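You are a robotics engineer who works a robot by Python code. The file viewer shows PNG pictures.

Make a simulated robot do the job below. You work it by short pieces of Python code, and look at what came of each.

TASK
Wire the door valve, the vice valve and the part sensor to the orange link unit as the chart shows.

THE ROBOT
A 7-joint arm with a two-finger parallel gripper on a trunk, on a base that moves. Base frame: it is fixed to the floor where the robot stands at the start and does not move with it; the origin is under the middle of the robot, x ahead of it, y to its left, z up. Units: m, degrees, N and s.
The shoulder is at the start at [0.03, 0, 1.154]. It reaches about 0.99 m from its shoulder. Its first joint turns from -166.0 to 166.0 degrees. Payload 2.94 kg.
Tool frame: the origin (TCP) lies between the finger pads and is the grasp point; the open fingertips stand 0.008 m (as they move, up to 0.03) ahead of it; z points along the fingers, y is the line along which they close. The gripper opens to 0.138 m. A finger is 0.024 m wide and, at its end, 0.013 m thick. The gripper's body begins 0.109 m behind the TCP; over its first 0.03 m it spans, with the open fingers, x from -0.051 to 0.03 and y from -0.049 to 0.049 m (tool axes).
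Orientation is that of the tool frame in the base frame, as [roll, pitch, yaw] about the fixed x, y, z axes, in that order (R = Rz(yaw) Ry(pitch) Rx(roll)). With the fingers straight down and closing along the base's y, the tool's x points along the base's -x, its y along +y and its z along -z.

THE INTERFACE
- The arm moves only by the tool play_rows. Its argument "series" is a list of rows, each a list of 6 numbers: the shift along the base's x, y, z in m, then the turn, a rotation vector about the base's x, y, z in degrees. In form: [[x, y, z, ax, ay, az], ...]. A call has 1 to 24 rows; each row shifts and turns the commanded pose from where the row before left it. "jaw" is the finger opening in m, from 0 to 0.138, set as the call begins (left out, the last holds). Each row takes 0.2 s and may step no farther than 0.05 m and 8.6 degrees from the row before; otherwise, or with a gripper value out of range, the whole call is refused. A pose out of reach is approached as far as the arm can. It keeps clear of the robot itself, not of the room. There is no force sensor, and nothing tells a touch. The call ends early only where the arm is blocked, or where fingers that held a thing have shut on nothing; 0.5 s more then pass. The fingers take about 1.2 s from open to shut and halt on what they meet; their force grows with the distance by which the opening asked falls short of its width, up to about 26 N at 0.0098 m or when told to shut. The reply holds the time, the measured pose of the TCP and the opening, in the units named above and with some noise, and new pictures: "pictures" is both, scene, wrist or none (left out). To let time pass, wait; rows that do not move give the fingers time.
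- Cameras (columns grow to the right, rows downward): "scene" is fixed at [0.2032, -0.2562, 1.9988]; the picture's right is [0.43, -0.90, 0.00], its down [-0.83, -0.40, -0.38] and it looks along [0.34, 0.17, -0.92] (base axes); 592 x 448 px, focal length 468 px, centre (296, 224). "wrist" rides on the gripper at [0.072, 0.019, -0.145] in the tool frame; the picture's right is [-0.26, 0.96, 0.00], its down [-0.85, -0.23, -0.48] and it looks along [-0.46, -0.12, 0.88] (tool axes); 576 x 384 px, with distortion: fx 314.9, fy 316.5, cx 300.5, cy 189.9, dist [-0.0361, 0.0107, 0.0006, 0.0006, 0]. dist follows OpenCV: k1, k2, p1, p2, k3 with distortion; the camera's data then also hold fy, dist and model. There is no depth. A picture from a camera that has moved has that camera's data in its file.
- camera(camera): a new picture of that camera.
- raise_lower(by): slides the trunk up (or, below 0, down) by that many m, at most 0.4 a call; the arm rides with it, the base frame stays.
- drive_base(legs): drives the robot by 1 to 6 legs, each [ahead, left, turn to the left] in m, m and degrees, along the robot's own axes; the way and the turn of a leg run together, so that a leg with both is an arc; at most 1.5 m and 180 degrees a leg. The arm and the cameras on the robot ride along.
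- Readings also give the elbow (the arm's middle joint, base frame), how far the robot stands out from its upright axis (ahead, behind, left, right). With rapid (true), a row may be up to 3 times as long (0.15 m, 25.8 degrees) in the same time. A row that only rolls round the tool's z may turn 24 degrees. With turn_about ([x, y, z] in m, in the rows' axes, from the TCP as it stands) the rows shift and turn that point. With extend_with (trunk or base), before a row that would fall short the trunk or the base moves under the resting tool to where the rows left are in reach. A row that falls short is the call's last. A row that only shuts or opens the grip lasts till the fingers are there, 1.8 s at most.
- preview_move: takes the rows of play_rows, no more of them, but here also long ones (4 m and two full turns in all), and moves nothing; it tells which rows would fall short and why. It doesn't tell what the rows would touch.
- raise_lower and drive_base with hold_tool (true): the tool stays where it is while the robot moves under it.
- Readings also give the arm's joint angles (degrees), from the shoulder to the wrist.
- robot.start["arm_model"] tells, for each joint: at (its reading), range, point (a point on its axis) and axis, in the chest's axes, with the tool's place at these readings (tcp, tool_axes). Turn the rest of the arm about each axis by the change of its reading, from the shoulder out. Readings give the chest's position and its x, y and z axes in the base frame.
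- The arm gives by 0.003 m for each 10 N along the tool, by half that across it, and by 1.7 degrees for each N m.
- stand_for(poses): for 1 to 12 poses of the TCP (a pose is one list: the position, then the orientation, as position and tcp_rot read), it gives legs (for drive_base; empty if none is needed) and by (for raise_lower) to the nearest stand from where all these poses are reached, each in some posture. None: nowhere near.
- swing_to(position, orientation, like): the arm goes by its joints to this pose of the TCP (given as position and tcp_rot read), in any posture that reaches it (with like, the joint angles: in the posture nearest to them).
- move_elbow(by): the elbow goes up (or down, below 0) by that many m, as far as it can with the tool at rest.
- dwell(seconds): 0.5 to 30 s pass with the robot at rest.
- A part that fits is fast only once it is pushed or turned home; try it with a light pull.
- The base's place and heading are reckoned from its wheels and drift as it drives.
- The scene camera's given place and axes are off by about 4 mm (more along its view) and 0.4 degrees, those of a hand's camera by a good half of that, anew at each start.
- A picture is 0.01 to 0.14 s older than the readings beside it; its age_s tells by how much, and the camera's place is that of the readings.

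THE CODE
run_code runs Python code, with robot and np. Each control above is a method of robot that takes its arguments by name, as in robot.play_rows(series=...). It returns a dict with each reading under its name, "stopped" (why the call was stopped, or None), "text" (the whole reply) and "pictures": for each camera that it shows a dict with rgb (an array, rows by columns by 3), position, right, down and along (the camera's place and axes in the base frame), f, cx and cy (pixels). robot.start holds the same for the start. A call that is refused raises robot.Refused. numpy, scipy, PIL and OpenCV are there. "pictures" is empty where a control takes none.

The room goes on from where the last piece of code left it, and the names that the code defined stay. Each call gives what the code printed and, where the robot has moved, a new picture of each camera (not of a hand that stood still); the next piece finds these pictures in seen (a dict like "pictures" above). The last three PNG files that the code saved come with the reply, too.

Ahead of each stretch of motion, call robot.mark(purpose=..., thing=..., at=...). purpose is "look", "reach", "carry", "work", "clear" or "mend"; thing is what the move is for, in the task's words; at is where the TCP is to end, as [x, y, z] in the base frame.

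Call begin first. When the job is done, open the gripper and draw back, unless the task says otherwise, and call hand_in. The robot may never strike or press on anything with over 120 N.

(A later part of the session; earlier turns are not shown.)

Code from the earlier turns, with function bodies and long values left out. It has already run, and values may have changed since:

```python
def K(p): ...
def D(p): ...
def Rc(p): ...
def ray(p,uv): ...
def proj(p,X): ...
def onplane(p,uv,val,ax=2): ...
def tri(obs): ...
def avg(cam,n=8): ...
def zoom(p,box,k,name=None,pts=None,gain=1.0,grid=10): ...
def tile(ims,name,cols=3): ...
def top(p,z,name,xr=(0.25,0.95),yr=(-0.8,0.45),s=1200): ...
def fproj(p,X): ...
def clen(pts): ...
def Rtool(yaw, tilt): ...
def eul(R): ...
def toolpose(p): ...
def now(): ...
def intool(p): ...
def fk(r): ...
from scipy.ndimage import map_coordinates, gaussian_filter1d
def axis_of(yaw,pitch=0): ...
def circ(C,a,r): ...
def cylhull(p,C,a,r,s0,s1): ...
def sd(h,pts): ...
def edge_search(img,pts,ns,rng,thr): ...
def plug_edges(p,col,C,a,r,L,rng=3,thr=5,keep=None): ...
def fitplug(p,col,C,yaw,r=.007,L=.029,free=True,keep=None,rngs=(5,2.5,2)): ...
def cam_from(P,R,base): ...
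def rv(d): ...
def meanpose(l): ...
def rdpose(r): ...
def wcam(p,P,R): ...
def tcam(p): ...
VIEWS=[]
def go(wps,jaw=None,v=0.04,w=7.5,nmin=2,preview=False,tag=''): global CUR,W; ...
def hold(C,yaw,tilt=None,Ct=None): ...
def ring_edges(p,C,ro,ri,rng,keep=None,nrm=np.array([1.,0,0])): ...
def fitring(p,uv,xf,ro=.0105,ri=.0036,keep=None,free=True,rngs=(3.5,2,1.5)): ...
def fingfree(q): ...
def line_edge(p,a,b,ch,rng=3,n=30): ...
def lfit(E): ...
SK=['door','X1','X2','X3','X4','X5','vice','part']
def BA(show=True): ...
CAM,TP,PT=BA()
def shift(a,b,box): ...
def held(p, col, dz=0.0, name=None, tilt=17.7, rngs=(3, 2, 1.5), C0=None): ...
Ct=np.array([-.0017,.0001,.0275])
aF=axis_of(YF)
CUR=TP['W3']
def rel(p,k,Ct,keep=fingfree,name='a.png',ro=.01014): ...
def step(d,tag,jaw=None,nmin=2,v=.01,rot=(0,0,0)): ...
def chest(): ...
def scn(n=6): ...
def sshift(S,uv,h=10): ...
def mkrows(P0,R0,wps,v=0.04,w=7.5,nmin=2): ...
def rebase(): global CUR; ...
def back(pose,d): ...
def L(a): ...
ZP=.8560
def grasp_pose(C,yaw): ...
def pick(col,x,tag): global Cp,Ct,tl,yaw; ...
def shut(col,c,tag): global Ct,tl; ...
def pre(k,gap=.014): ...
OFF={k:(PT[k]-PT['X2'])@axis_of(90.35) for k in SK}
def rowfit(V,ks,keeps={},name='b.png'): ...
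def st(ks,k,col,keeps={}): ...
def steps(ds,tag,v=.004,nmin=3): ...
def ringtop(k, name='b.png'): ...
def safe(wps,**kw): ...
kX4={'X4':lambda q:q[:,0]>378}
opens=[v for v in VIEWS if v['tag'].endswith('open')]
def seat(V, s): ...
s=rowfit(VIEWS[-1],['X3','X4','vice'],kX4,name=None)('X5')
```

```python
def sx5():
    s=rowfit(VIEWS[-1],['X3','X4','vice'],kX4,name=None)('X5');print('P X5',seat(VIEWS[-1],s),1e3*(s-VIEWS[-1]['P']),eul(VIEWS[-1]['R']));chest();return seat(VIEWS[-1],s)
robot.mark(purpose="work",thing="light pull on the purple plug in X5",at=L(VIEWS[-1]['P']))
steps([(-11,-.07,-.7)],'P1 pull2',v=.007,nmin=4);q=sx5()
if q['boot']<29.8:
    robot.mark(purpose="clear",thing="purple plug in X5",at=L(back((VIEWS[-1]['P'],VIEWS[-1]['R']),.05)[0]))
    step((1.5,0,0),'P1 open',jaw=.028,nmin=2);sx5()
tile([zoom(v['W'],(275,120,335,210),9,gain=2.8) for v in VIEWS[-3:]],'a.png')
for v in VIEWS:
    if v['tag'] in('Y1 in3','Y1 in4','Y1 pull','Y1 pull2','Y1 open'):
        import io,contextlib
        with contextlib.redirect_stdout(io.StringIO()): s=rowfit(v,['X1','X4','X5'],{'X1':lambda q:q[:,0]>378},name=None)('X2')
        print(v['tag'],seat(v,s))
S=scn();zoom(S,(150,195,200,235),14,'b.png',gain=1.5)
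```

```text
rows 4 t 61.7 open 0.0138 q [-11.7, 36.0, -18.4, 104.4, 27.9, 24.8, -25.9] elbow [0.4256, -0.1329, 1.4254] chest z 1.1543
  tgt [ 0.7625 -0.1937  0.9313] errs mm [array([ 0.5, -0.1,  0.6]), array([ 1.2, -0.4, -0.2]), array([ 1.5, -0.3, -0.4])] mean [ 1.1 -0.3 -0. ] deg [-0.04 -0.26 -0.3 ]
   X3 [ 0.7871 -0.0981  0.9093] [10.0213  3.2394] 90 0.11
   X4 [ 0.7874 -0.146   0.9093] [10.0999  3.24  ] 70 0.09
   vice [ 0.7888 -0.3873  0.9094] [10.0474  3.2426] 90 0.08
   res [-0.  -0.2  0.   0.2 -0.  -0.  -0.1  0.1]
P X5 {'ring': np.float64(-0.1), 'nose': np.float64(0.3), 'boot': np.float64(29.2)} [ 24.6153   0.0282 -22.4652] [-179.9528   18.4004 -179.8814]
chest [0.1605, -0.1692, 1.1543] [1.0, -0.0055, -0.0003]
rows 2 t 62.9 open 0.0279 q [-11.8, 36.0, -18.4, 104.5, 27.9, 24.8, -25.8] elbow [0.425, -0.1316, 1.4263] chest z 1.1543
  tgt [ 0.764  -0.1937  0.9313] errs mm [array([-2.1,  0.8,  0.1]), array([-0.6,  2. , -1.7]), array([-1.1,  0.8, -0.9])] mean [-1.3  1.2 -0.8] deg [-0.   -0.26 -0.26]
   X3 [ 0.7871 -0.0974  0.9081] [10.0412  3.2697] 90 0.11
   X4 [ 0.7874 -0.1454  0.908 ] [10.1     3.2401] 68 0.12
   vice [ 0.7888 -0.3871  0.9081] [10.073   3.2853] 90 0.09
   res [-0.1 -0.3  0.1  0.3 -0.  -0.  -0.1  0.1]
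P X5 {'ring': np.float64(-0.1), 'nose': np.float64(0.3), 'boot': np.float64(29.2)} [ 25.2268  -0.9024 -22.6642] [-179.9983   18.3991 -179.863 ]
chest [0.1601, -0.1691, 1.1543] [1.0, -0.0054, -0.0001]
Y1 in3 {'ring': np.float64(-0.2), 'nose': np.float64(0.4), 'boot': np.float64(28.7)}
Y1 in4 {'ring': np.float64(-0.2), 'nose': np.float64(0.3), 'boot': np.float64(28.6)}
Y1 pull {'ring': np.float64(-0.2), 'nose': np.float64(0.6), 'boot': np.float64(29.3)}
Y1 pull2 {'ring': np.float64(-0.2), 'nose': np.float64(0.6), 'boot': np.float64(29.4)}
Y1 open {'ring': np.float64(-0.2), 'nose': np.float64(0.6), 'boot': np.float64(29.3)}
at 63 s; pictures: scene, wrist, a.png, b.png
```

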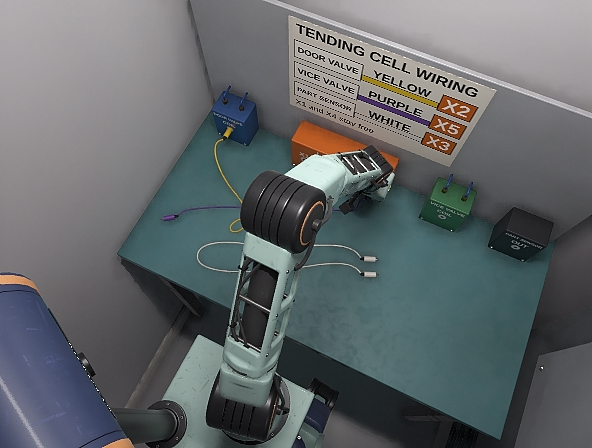

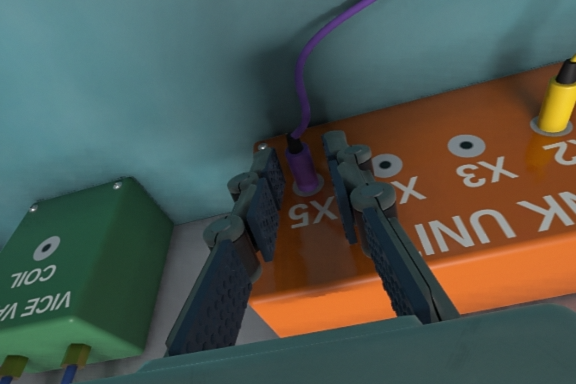

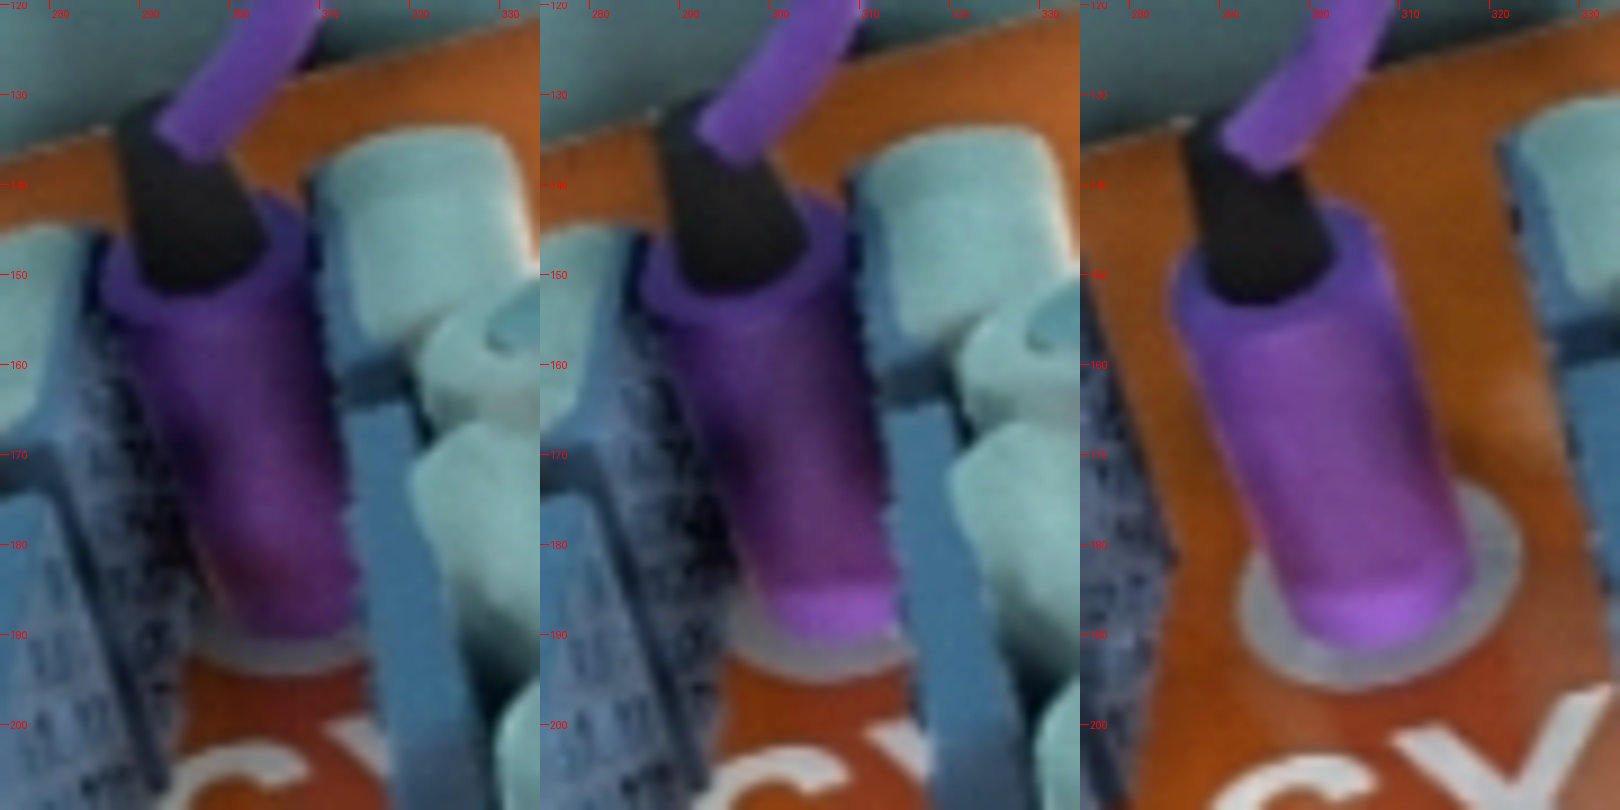

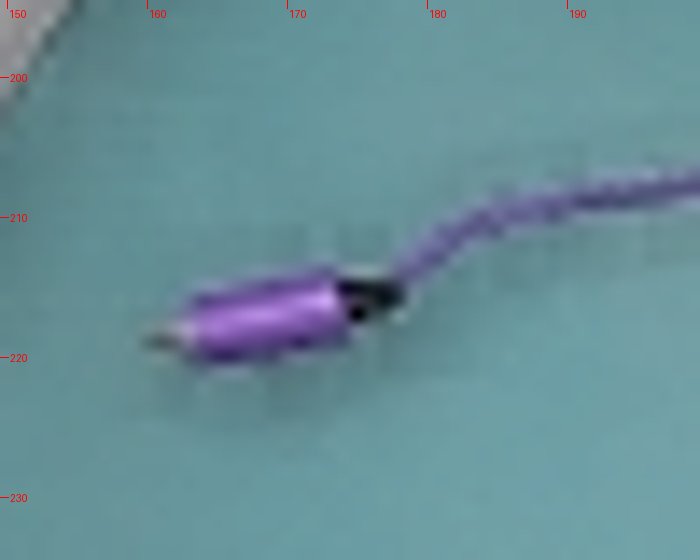

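```python
A,B=[onplane(S,u,ZP) for u in((173.8,216.4),(162.5,218.4))];Cp=(A+B)/2;yaw=np.degrees(np.arctan2(*(B-A)[1::-1]));print(Cp,yaw)
rebase();G=grasp_pose(Cp,yaw)
wps=[back(CUR,.055),hold((.64,.02,.99),64),back(G,.045)]
robot.mark(purpose="reach",thing="purple cable's second plug",at=L(G[0]))
safe(wps,tag='P2 above')
x,E,e=fitplug(W,'P',Cp,yaw);print(x,e)
zoom(W,(240,90,370,210),7,'a.png',pts=E,gain=1.5)
S=scn();top(S,.851,'c.png')
```

```text
[0.498  0.2578 0.856 ] 126.93596043589669
22 every row is in reach
rows 22 t 67.8 open 0.0279 q [-30.5, 38.4, 16.3, 100.4, 11.5, 41.3, -92.6] elbow [0.3991, -0.0328, 1.4156] chest z 1.1533
  tgt [0.5125 0.2385 0.9252] errs mm [array([-0.4, -1.3, -0.7]), array([-0.2, -0.6, -1.9]), array([-0.3, -0.2, -1.3])] mean [-0.3 -0.7 -1.3] deg [-0.42  0.05  0.  ]
[498.2374 256.8276 128.7427   6.8302  27.1005] 0.08182352305804841
at 68 s; pictures: scene, wrist, a.png, c.png
```

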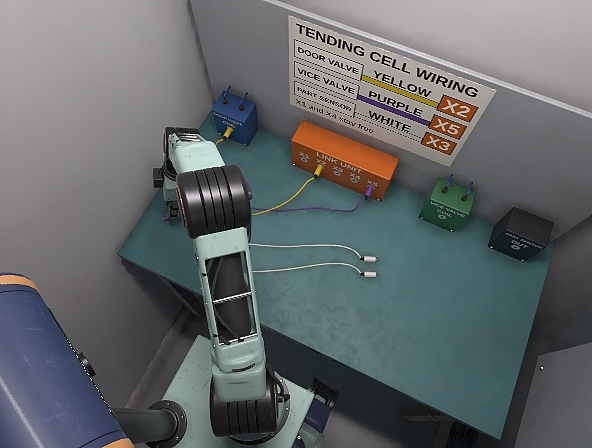

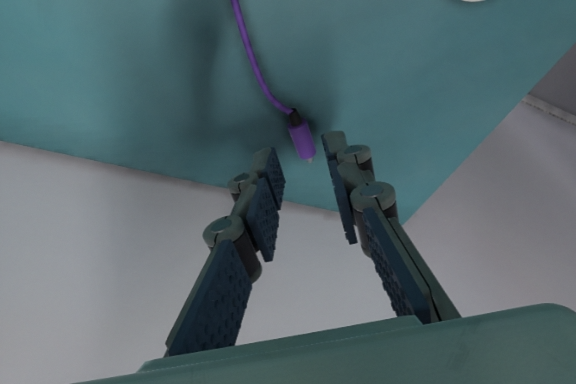

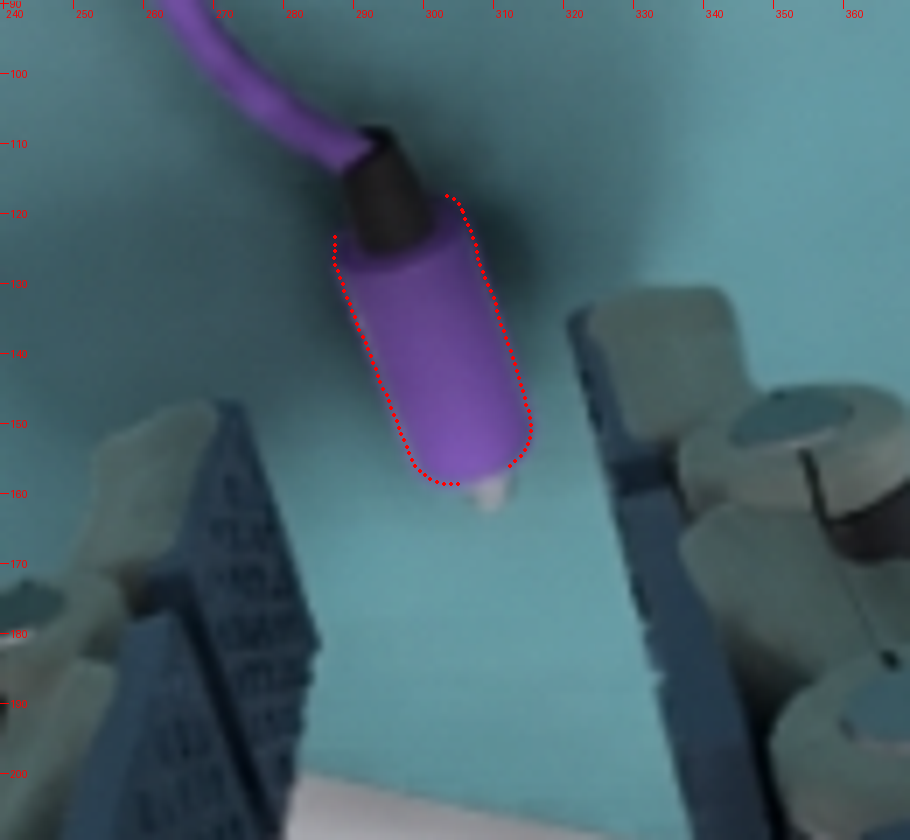

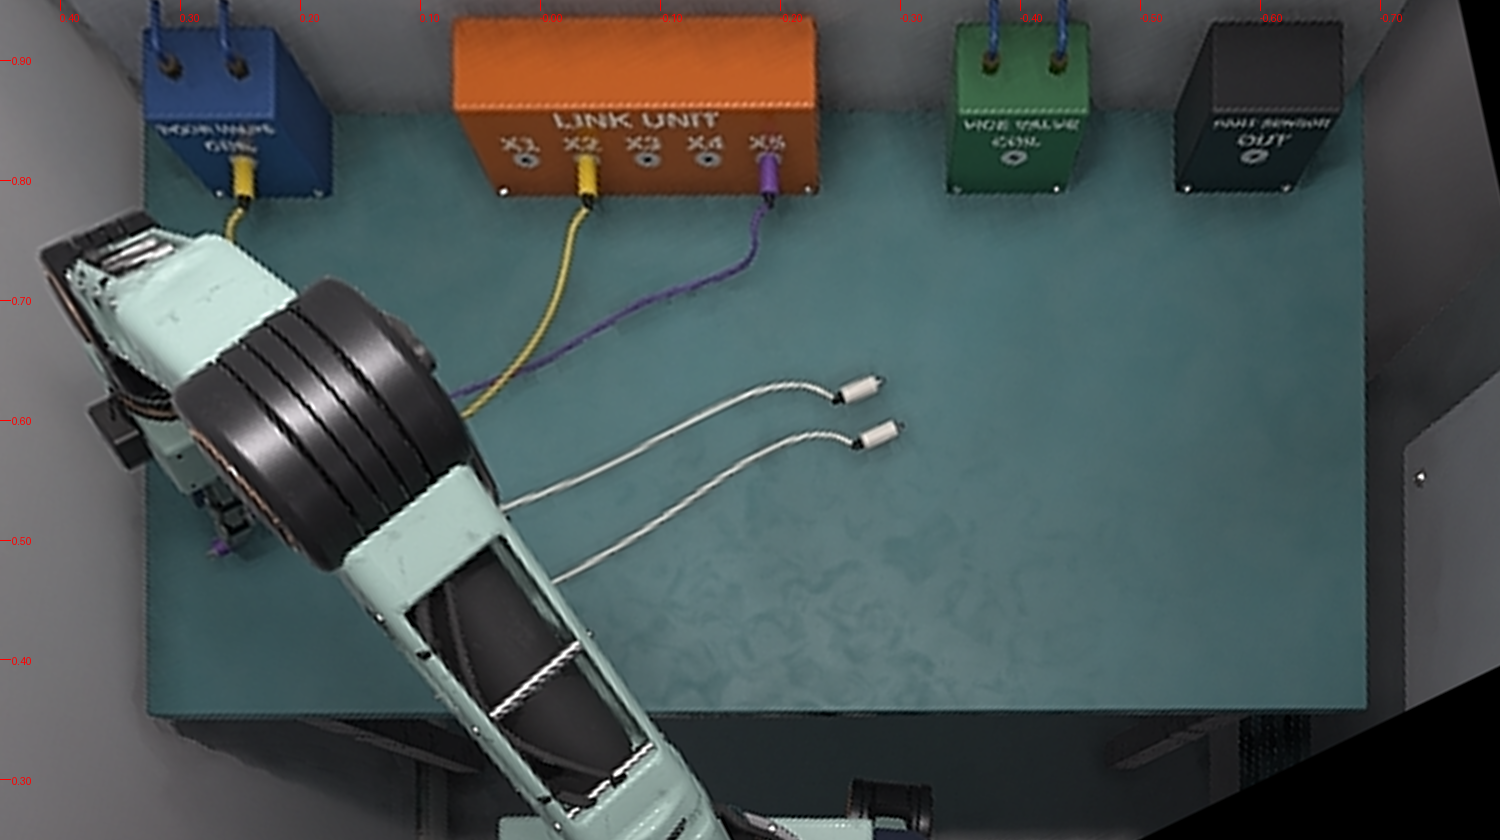

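```python
rebase();CUR=(CUR[0]+[0,0,.0005],CUR[1]);pick('P',x,'P2')
```

```text
rows 6 t 69.2 open 0.0279 q [-31.4, 43.5, 16.9, 100.0, 10.7, 36.7, -93.7] elbow [0.4147, -0.02, 1.3893] chest z 1.1533
  tgt [0.5047 0.2488 0.8824] errs mm [array([-1.4, -0.8,  0.7]), array([-0.9, -0.3,  0.6]), array([-0.1, -0.1,  0.2])] mean [-0.8 -0.4  0.5] deg [-0.04 -0.02 -0.17]
[498.352  255.853  128.3599   6.875   26.8447] 0.09178052305179563 off [ 1.0776 -0.3195  0.1339]
rows 1 t 70.4 open 0.0141 q [-31.4, 43.5, 16.9, 100.0, 10.7, 36.7, -93.7] elbow [0.4181, -0.0227, 1.3914] chest z 1.1533
  tgt [0.5047 0.2488 0.8824] errs mm [array([-1.3, -1. ,  0.5]), array([-0.8, -0.5,  0.4]), array([-0.1, -0.1,  0.2])] mean [-0.7 -0.5  0.3] deg [-0.04 -0.02 -0.17]
held [ 9.6899  0.447  -0.0215  7.0496 27.1   ] z -26.83115212252407 60 0.164
Ct [-0.0009  0.0004  0.0285] tilt 17.95820425302815
at 70 s; pictures: scene, wrist, b.png, a.png
```

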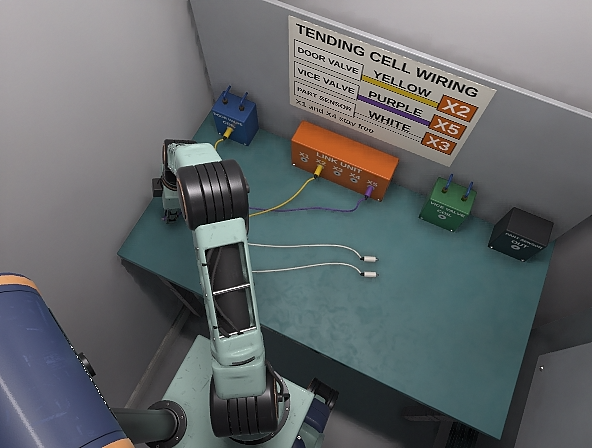

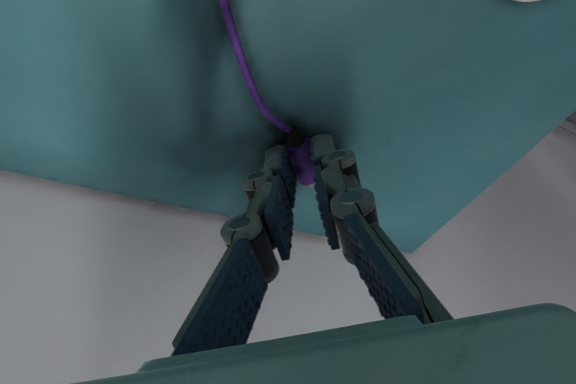

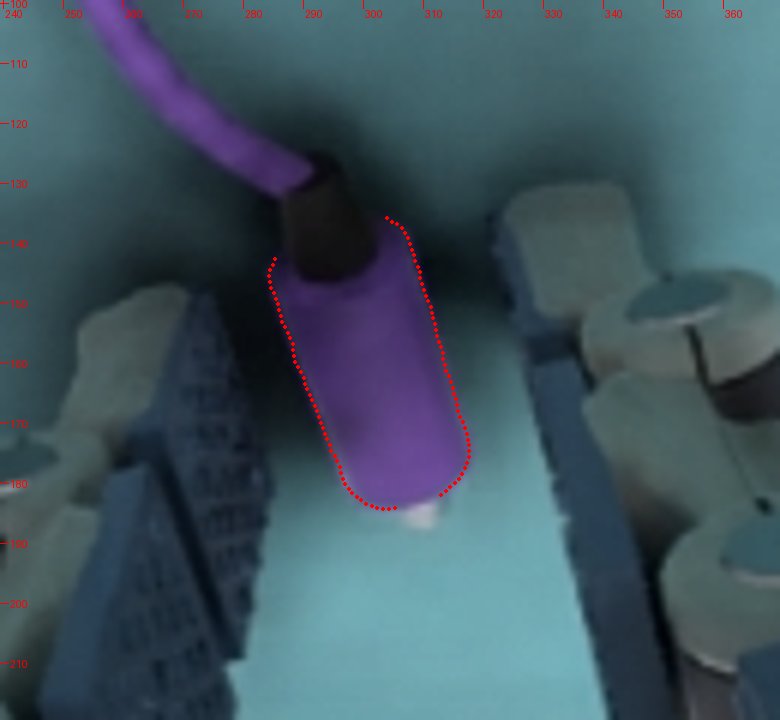

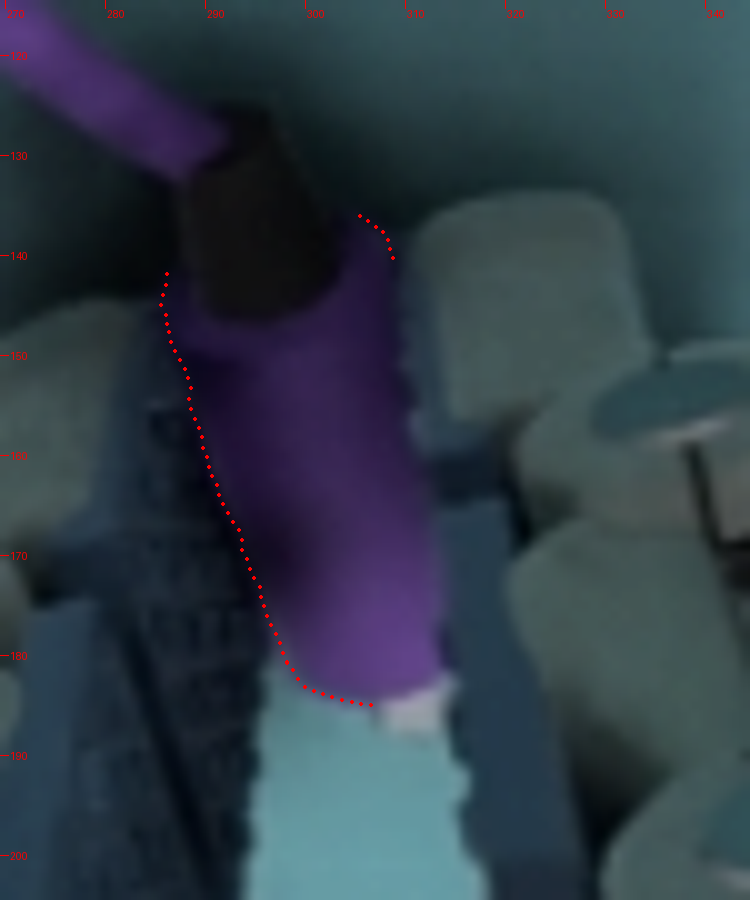

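```python
Ct[1]=.0003;rebase()
wps=[hold((.49,.245,.869),127),hold((.435,.11,.871),114),hold((.50,-.06,.888),78),hold((.65,-.215,.94),32),hold((.718,-.36,.918),4),pre('vice')]
robot.mark(purpose="carry",thing="purple cable's plug to the vice valve",at=L(wps[-1][0]))
safe(wps,tag='P2 pre')
S=scn();top(S,.851,'c.png')
for k in SK: print(k,fproj(W,PT[k]))
```

```text
24 every row is in reach
rows 24 t 75.6 open 0.0141 q [14.8, 38.8, -13.3, 97.2, 30.8, 31.5, -49.8] elbow [0.4303, -0.2434, 1.4137] chest z 1.1541
  tgt [ 0.7435 -0.3886  0.9349] errs mm [array([ 1.5, -2.3, -0.9]), array([ 2. , -0.8,  0.4]), array([ 2.1, -0.5, -1.8])] mean [ 1.9 -1.2 -0.8] deg [-0.52 -0.13  0.3 ]
door [[ 7965.6915 -1447.6288]]
X1 [[1183.9796    8.2746]]
X2 [[967.7466  54.5514]]
X3 [[825.9819  85.1538]]
X4 [[719.6173 108.3966]]
X5 [[629.3546 128.3373]]
vice [[317.1926 197.6938]]
part [[ 73.7759 252.1084]]
at 76 s; pictures: scene, wrist, c.png
```

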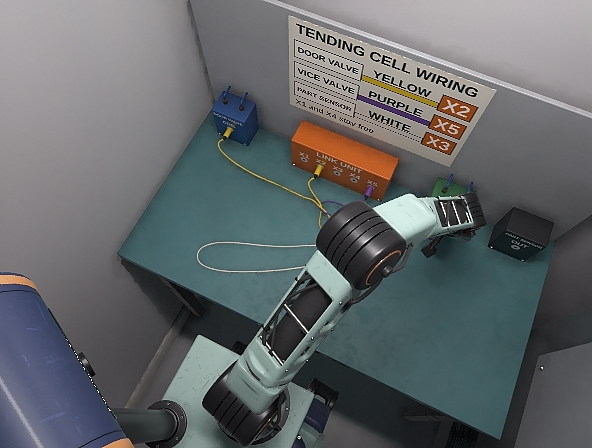

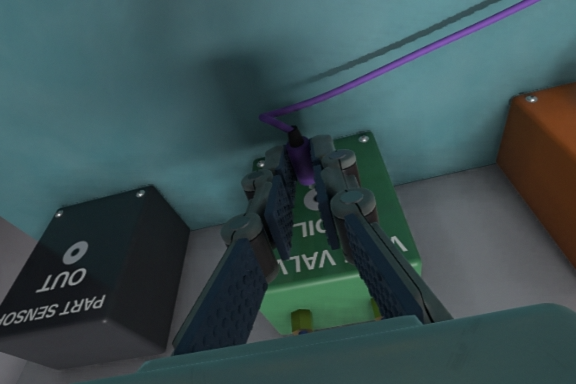

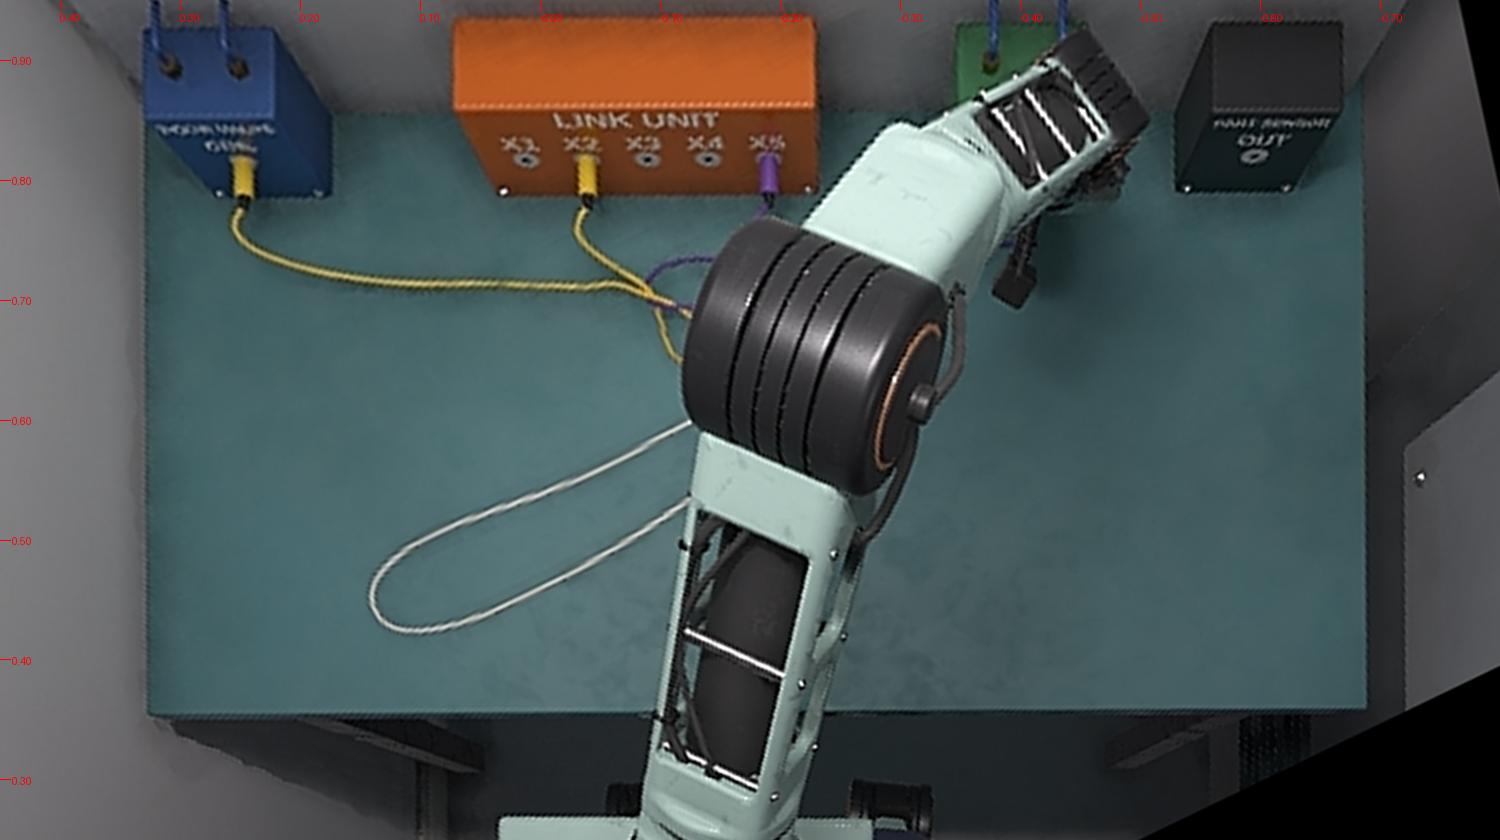

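```python
d=st(['vice','part'],'vice','P')
tile([zoom(v['W'],(275,115,335,205),9,gain=2.8) for v in VIEWS[-2:]],'a.png')
zoom(S,(270,160,390,250),10,'c.png',gain=1.4)
```

```text
vice [ 0.7888 -0.3875  0.9084] [10.1001  3.24  ] 30 0.06
   part [ 0.7899 -0.5771  0.9085] [10.1075  3.2118] 90 0.09
   res [-0. -0.  0.  0. -0.  0.]
held [ 9.9548  0.4686  1.14    7.0496 27.0999] z -26.831152122524067 61 0.162
socket [ 0.7892 -0.3876  0.908 ] tip-socket [-12.2386  -1.6323  -0.6423] (no slip) [-12.5014  -1.804   -0.6414] [-179.4511   18.0826 -179.1329]
chest [0.16, -0.1692, 1.1541] [1.0, -0.0054, -0.0001]
at 76 s; pictures: b.png, a.png, c.png
```

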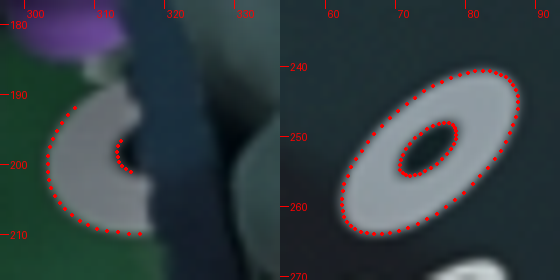

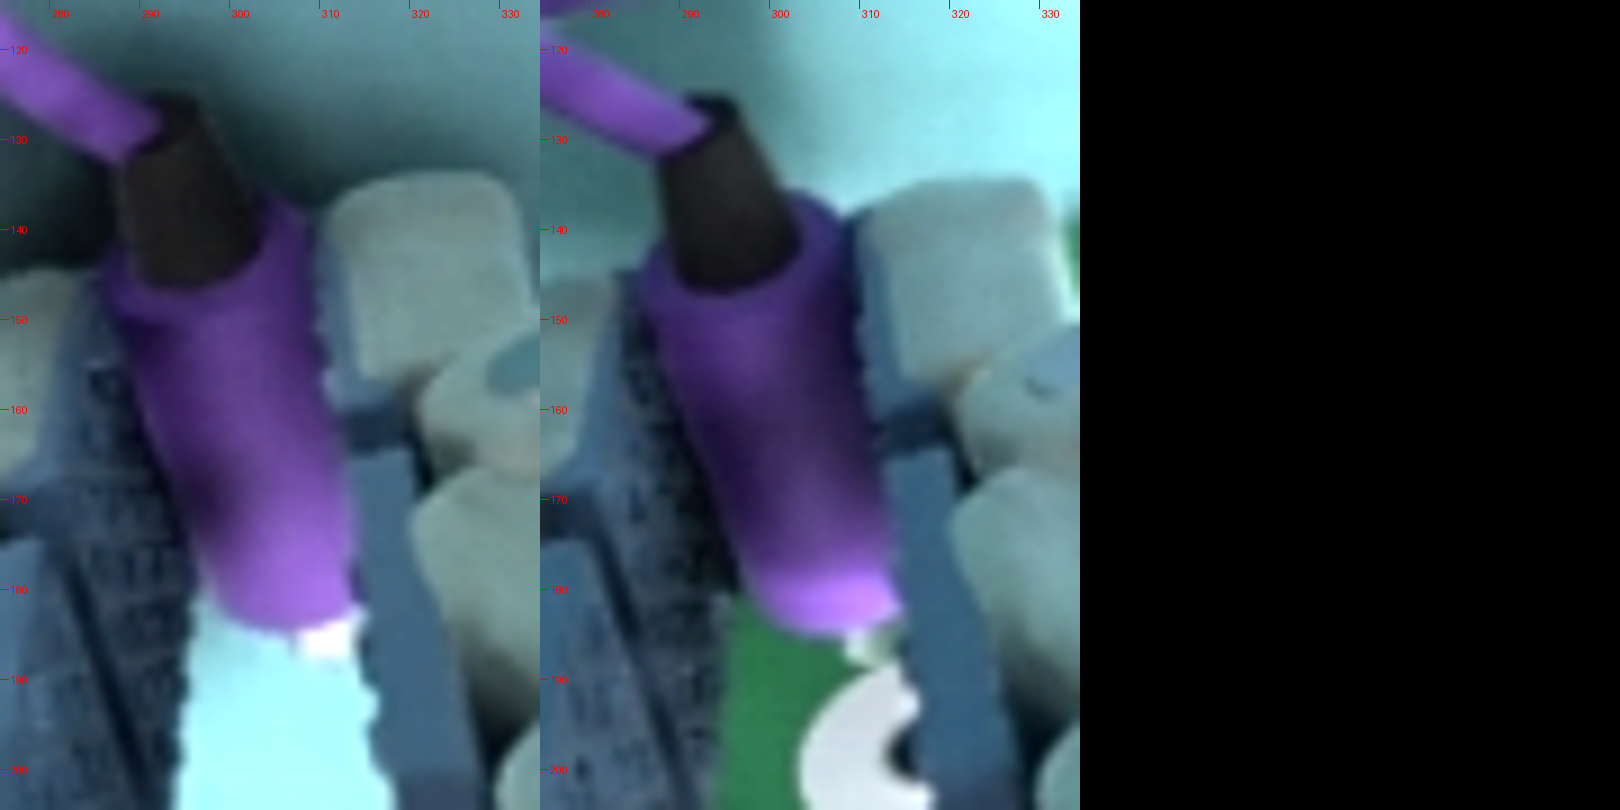

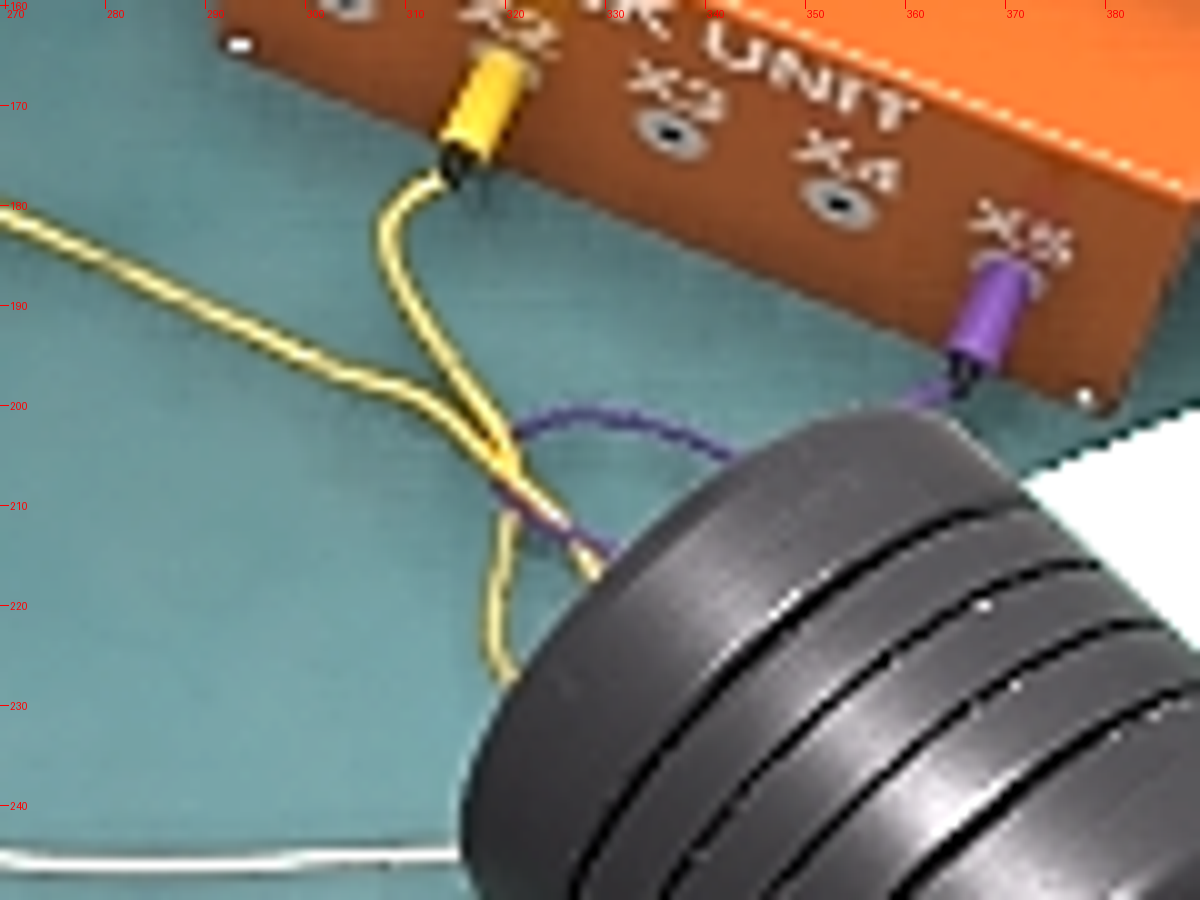

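```python
step((9.8,1.8,.5),'P2 near',nmin=4,rot=(0,0,-.4));d=st(['vice','part'],'vice','P')
```

```text
rows 4 t 77.1 open 0.0141 q [13.7, 39.6, -14.0, 95.5, 30.4, 32.2, -47.9] elbow [0.438, -0.2394, 1.4104] chest z 1.1541
  tgt [ 0.7533 -0.3868  0.9354] errs mm [array([ 1.2, -0.4,  0.3]), array([ 2.3,  0.9, -0.9]), array([ 1.7, -0.7, -0.8])] mean [ 1.7 -0.  -0.5] deg [-0.5  -0.15  0.25]
   vice [ 0.7888 -0.3876  0.9088] [10.1001  3.2398] 25 0.15
   part [ 0.7899 -0.5769  0.9089] [10.0606  3.2297] 90 0.12
   res [ 0.  0. -0. -0.  0. -0.]
held [ 9.6761  0.4807  0.7993  7.0496 27.1   ] z -26.831152122524067 60 0.182
socket [ 0.7894 -0.3877  0.9083] tip-socket [-3.0029  1.1874 -0.0343] (no slip) [-2.9885  1.0068 -0.0327] [-179.476    18.1113 -179.5905]
chest [0.1601, -0.1694, 1.1541] [1.0, -0.0054, -0.0001]
at 78 s; pictures: scene, wrist, b.png, a.png
```

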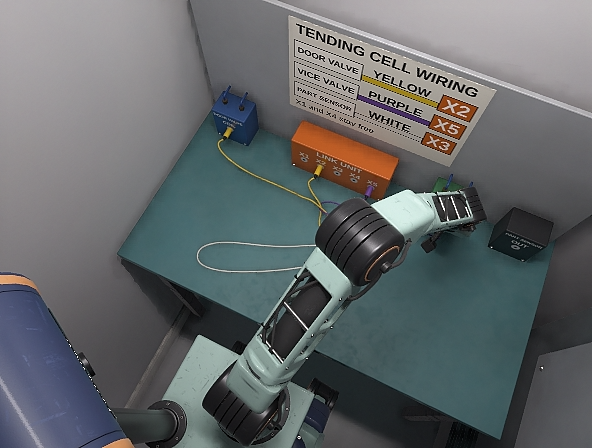

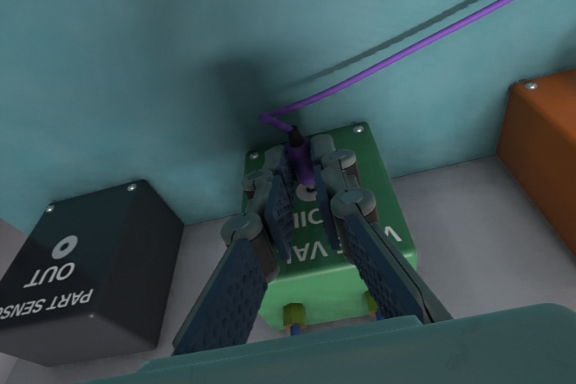

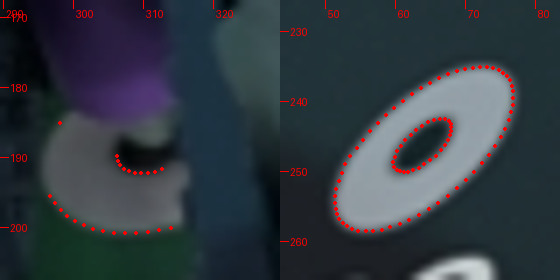

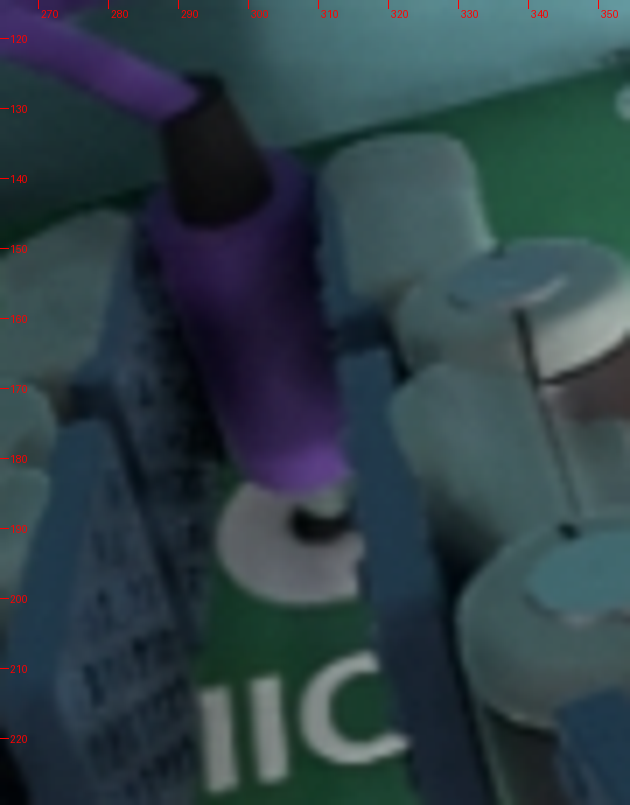

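```python
step((1.2,-.9,0),'P2 near2',nmin=2);d=st(['vice','part'],'vice','P')
if abs(d[1]-.1)<.5 and abs(d[2]+.1)<.5:
    robot.mark(purpose="work",thing="press the purple plug into the vice valve",at=L(VIEWS[-1]['P']+[.010,0,0]))
    steps([(8.5-d[0],.05,.4)],'P2 in1');ringtop('vice')
    tile([zoom(v['W'],(275,115,335,205),9,gain=2.8) for v in VIEWS[-2:]],'a.png')
```

```text
rows 2 t 78.5 open 0.0141 q [13.9, 39.9, -13.9, 95.0, 30.4, 32.5, -48.0] elbow [0.4378, -0.2401, 1.4081] chest z 1.1541
  tgt [ 0.7545 -0.3877  0.9354] errs mm [array([ 0.9, -1. , -0.1]), array([2. , 1.3, 0.2]), array([ 1.9, -0.5, -1.1])] mean [ 1.6 -0.1 -0.4] deg [-0.38 -0.15  0.37]
   vice [ 0.7888 -0.3875  0.9086] [10.1   3.24] 15 0.03
   part [ 0.7899 -0.5771  0.9085] [10.0951  3.193 ] 90 0.1
   res [-0.  -0.1  0.   0.1 -0.3  0.3]
held [ 9.87    0.4417  0.7509  7.0497 27.1   ] z -26.831152122524067 57 0.232
socket [ 0.7893 -0.3876  0.9082] tip-socket [-1.6347  0.2614  0.1636] (no slip) [-1.8139  0.1185  0.1641] [-179.5977   18.1078 -179.5015]
chest [0.16, -0.1692, 1.1541] [1.0, -0.0053, 0.0]
rows 6 t 79.9 open 0.0141 q [13.3, 40.9, -14.6, 93.0, 29.6, 34.2, -46.6] elbow [0.4423, -0.2396, 1.403] chest z 1.1552
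  tgt [ 0.7646 -0.3877  0.9358] errs mm [array([-5.1, -0.5,  0.8]), array([-3.5, -0.3, -0.1]), array([-4.4, -0.1,  0.2])] mean [-4.4 -0.3  0.3] deg [-0.28  0.55  0.35]
nose gap mm (no slip) 5.2 contrast 26.6 pitch 17.41
chest [0.1586, -0.1679, 1.1552] [1.0, -0.0055, 0.001]
at 80 s; pictures: scene, wrist, b.png, a.png
```

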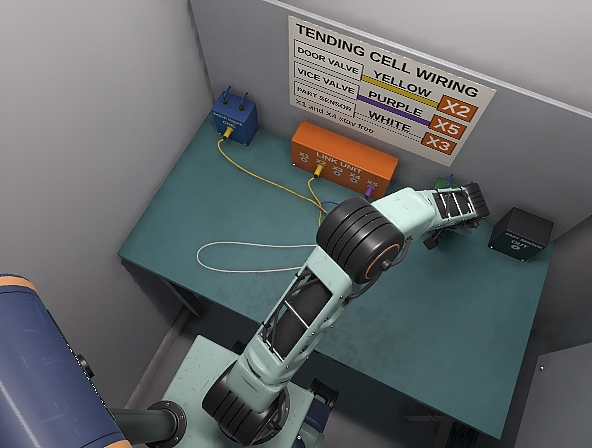

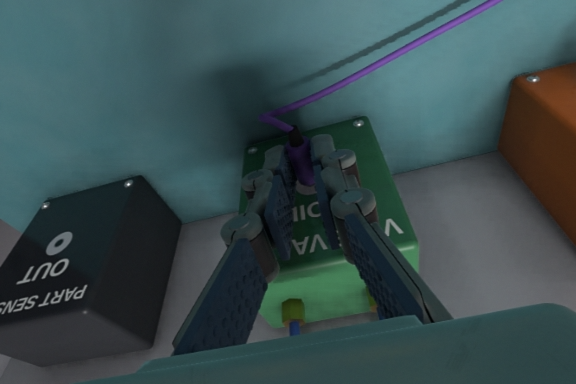

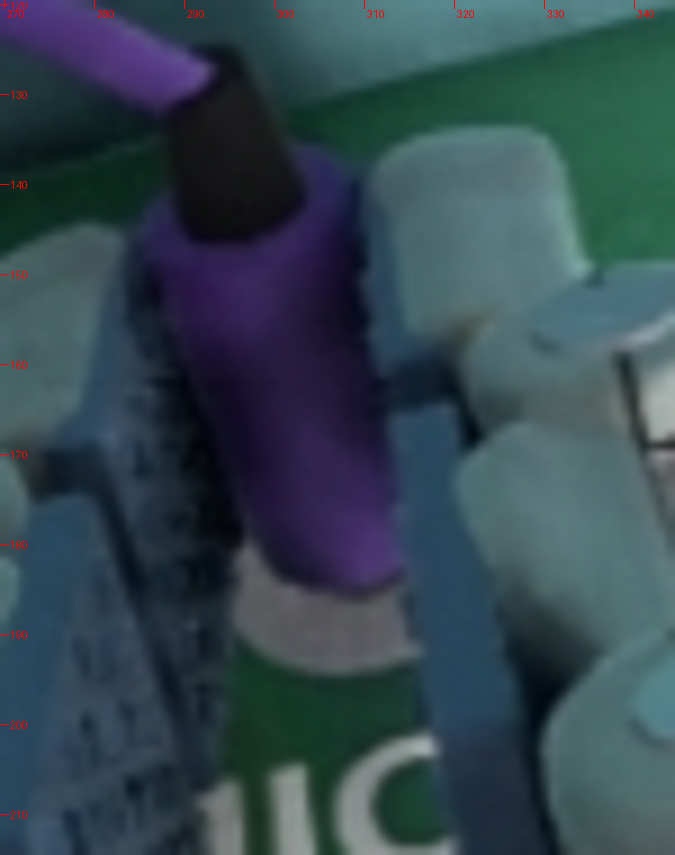

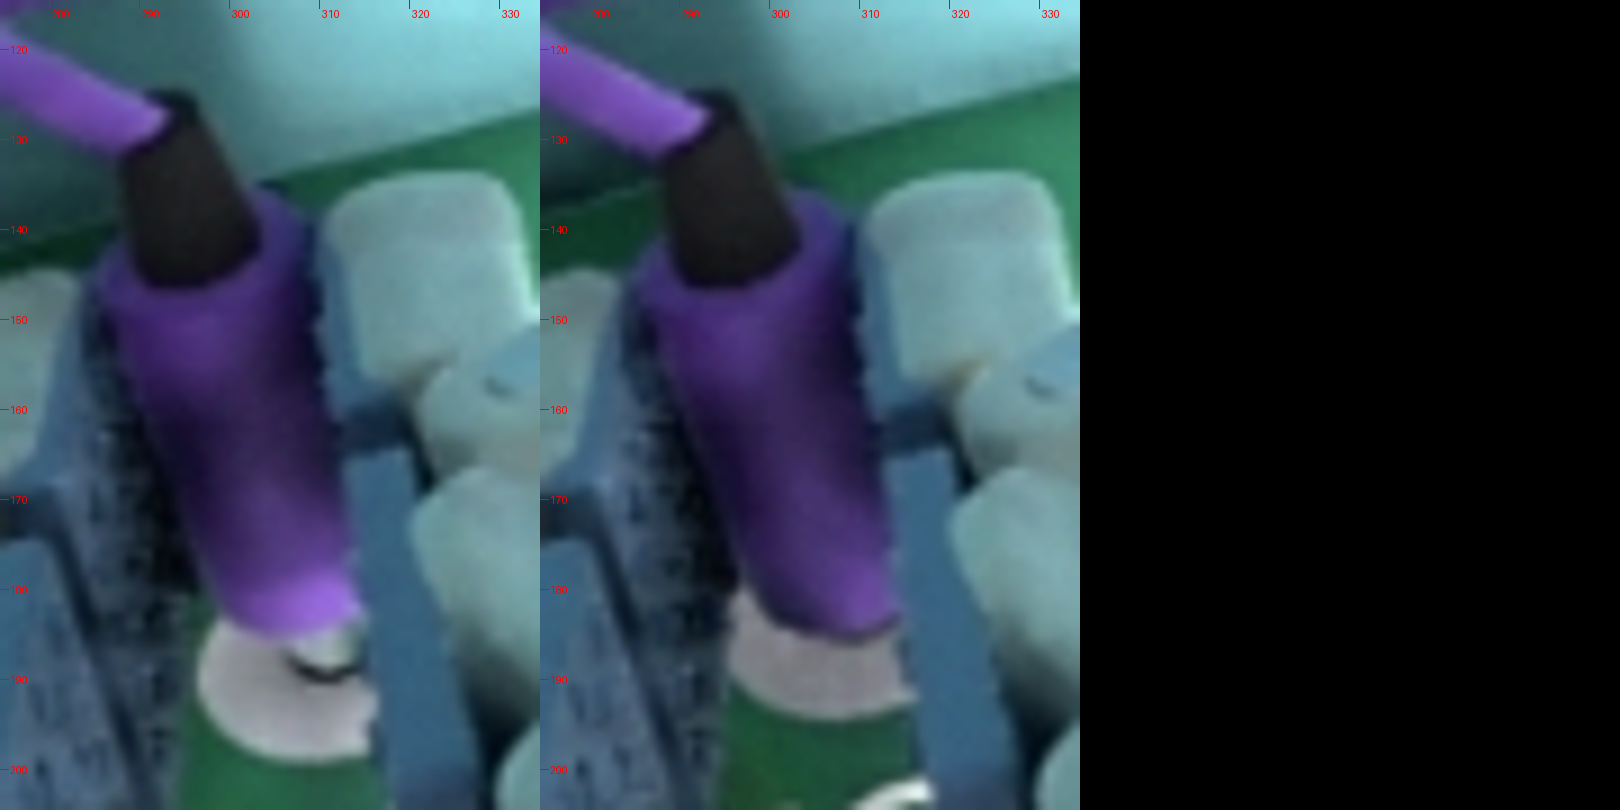

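```python
steps([(9.5,.05,-.2)],'P2 in2');ringtop('vice')
def seat1(V,k,other):
    # socket from the neighbouring ring and the level line, then trimmed on its own free arc
    p=wcam(V['W'],V['P'],V['R']);C,rr,E,e=fitring(p,fproj(p,PT[other])[0],PT[other][0],ro=.0101,ri=.00324,rngs=(4,2.5,1.5))
    s=C+(OFF[k]-OFF[other])*axis_of(90.36);return seat(V,s),np.round(1e3*(s-V['P']),1)
print(seat1(VIEWS[-1],'vice','part'))
tile([zoom(v['W'],(275,115,335,205),9,gain=2.8) for v in VIEWS[-3:]],'a.png')
```

```text
rows 6 t 81.2 open 0.0141 q [12.8, 41.9, -15.1, 91.2, 29.0, 35.6, -45.4] elbow [0.4492, -0.2382, 1.4014] chest z 1.1552
  tgt [ 0.7741 -0.3876  0.9356] errs mm [array([-9.7, -0.7, -0.1]), array([-9.7, -0.1, -0.1]), array([-8.9, -0.6, -0. ])] mean [-9.4 -0.5 -0.1] deg [-0.2   1.14  0.32]
nose gap mm (no slip) 0.2 contrast 6.8 pitch 16.82
chest [0.1586, -0.1686, 1.1552] [1.0, -0.0055, 0.0018]
({'ring': np.float64(-0.1), 'nose': np.float64(-0.1), 'boot': np.float64(28.6)}, array([ 24. ,  -0.7, -28.3]))
at 81 s; pictures: scene, wrist, b.png, a.png
```

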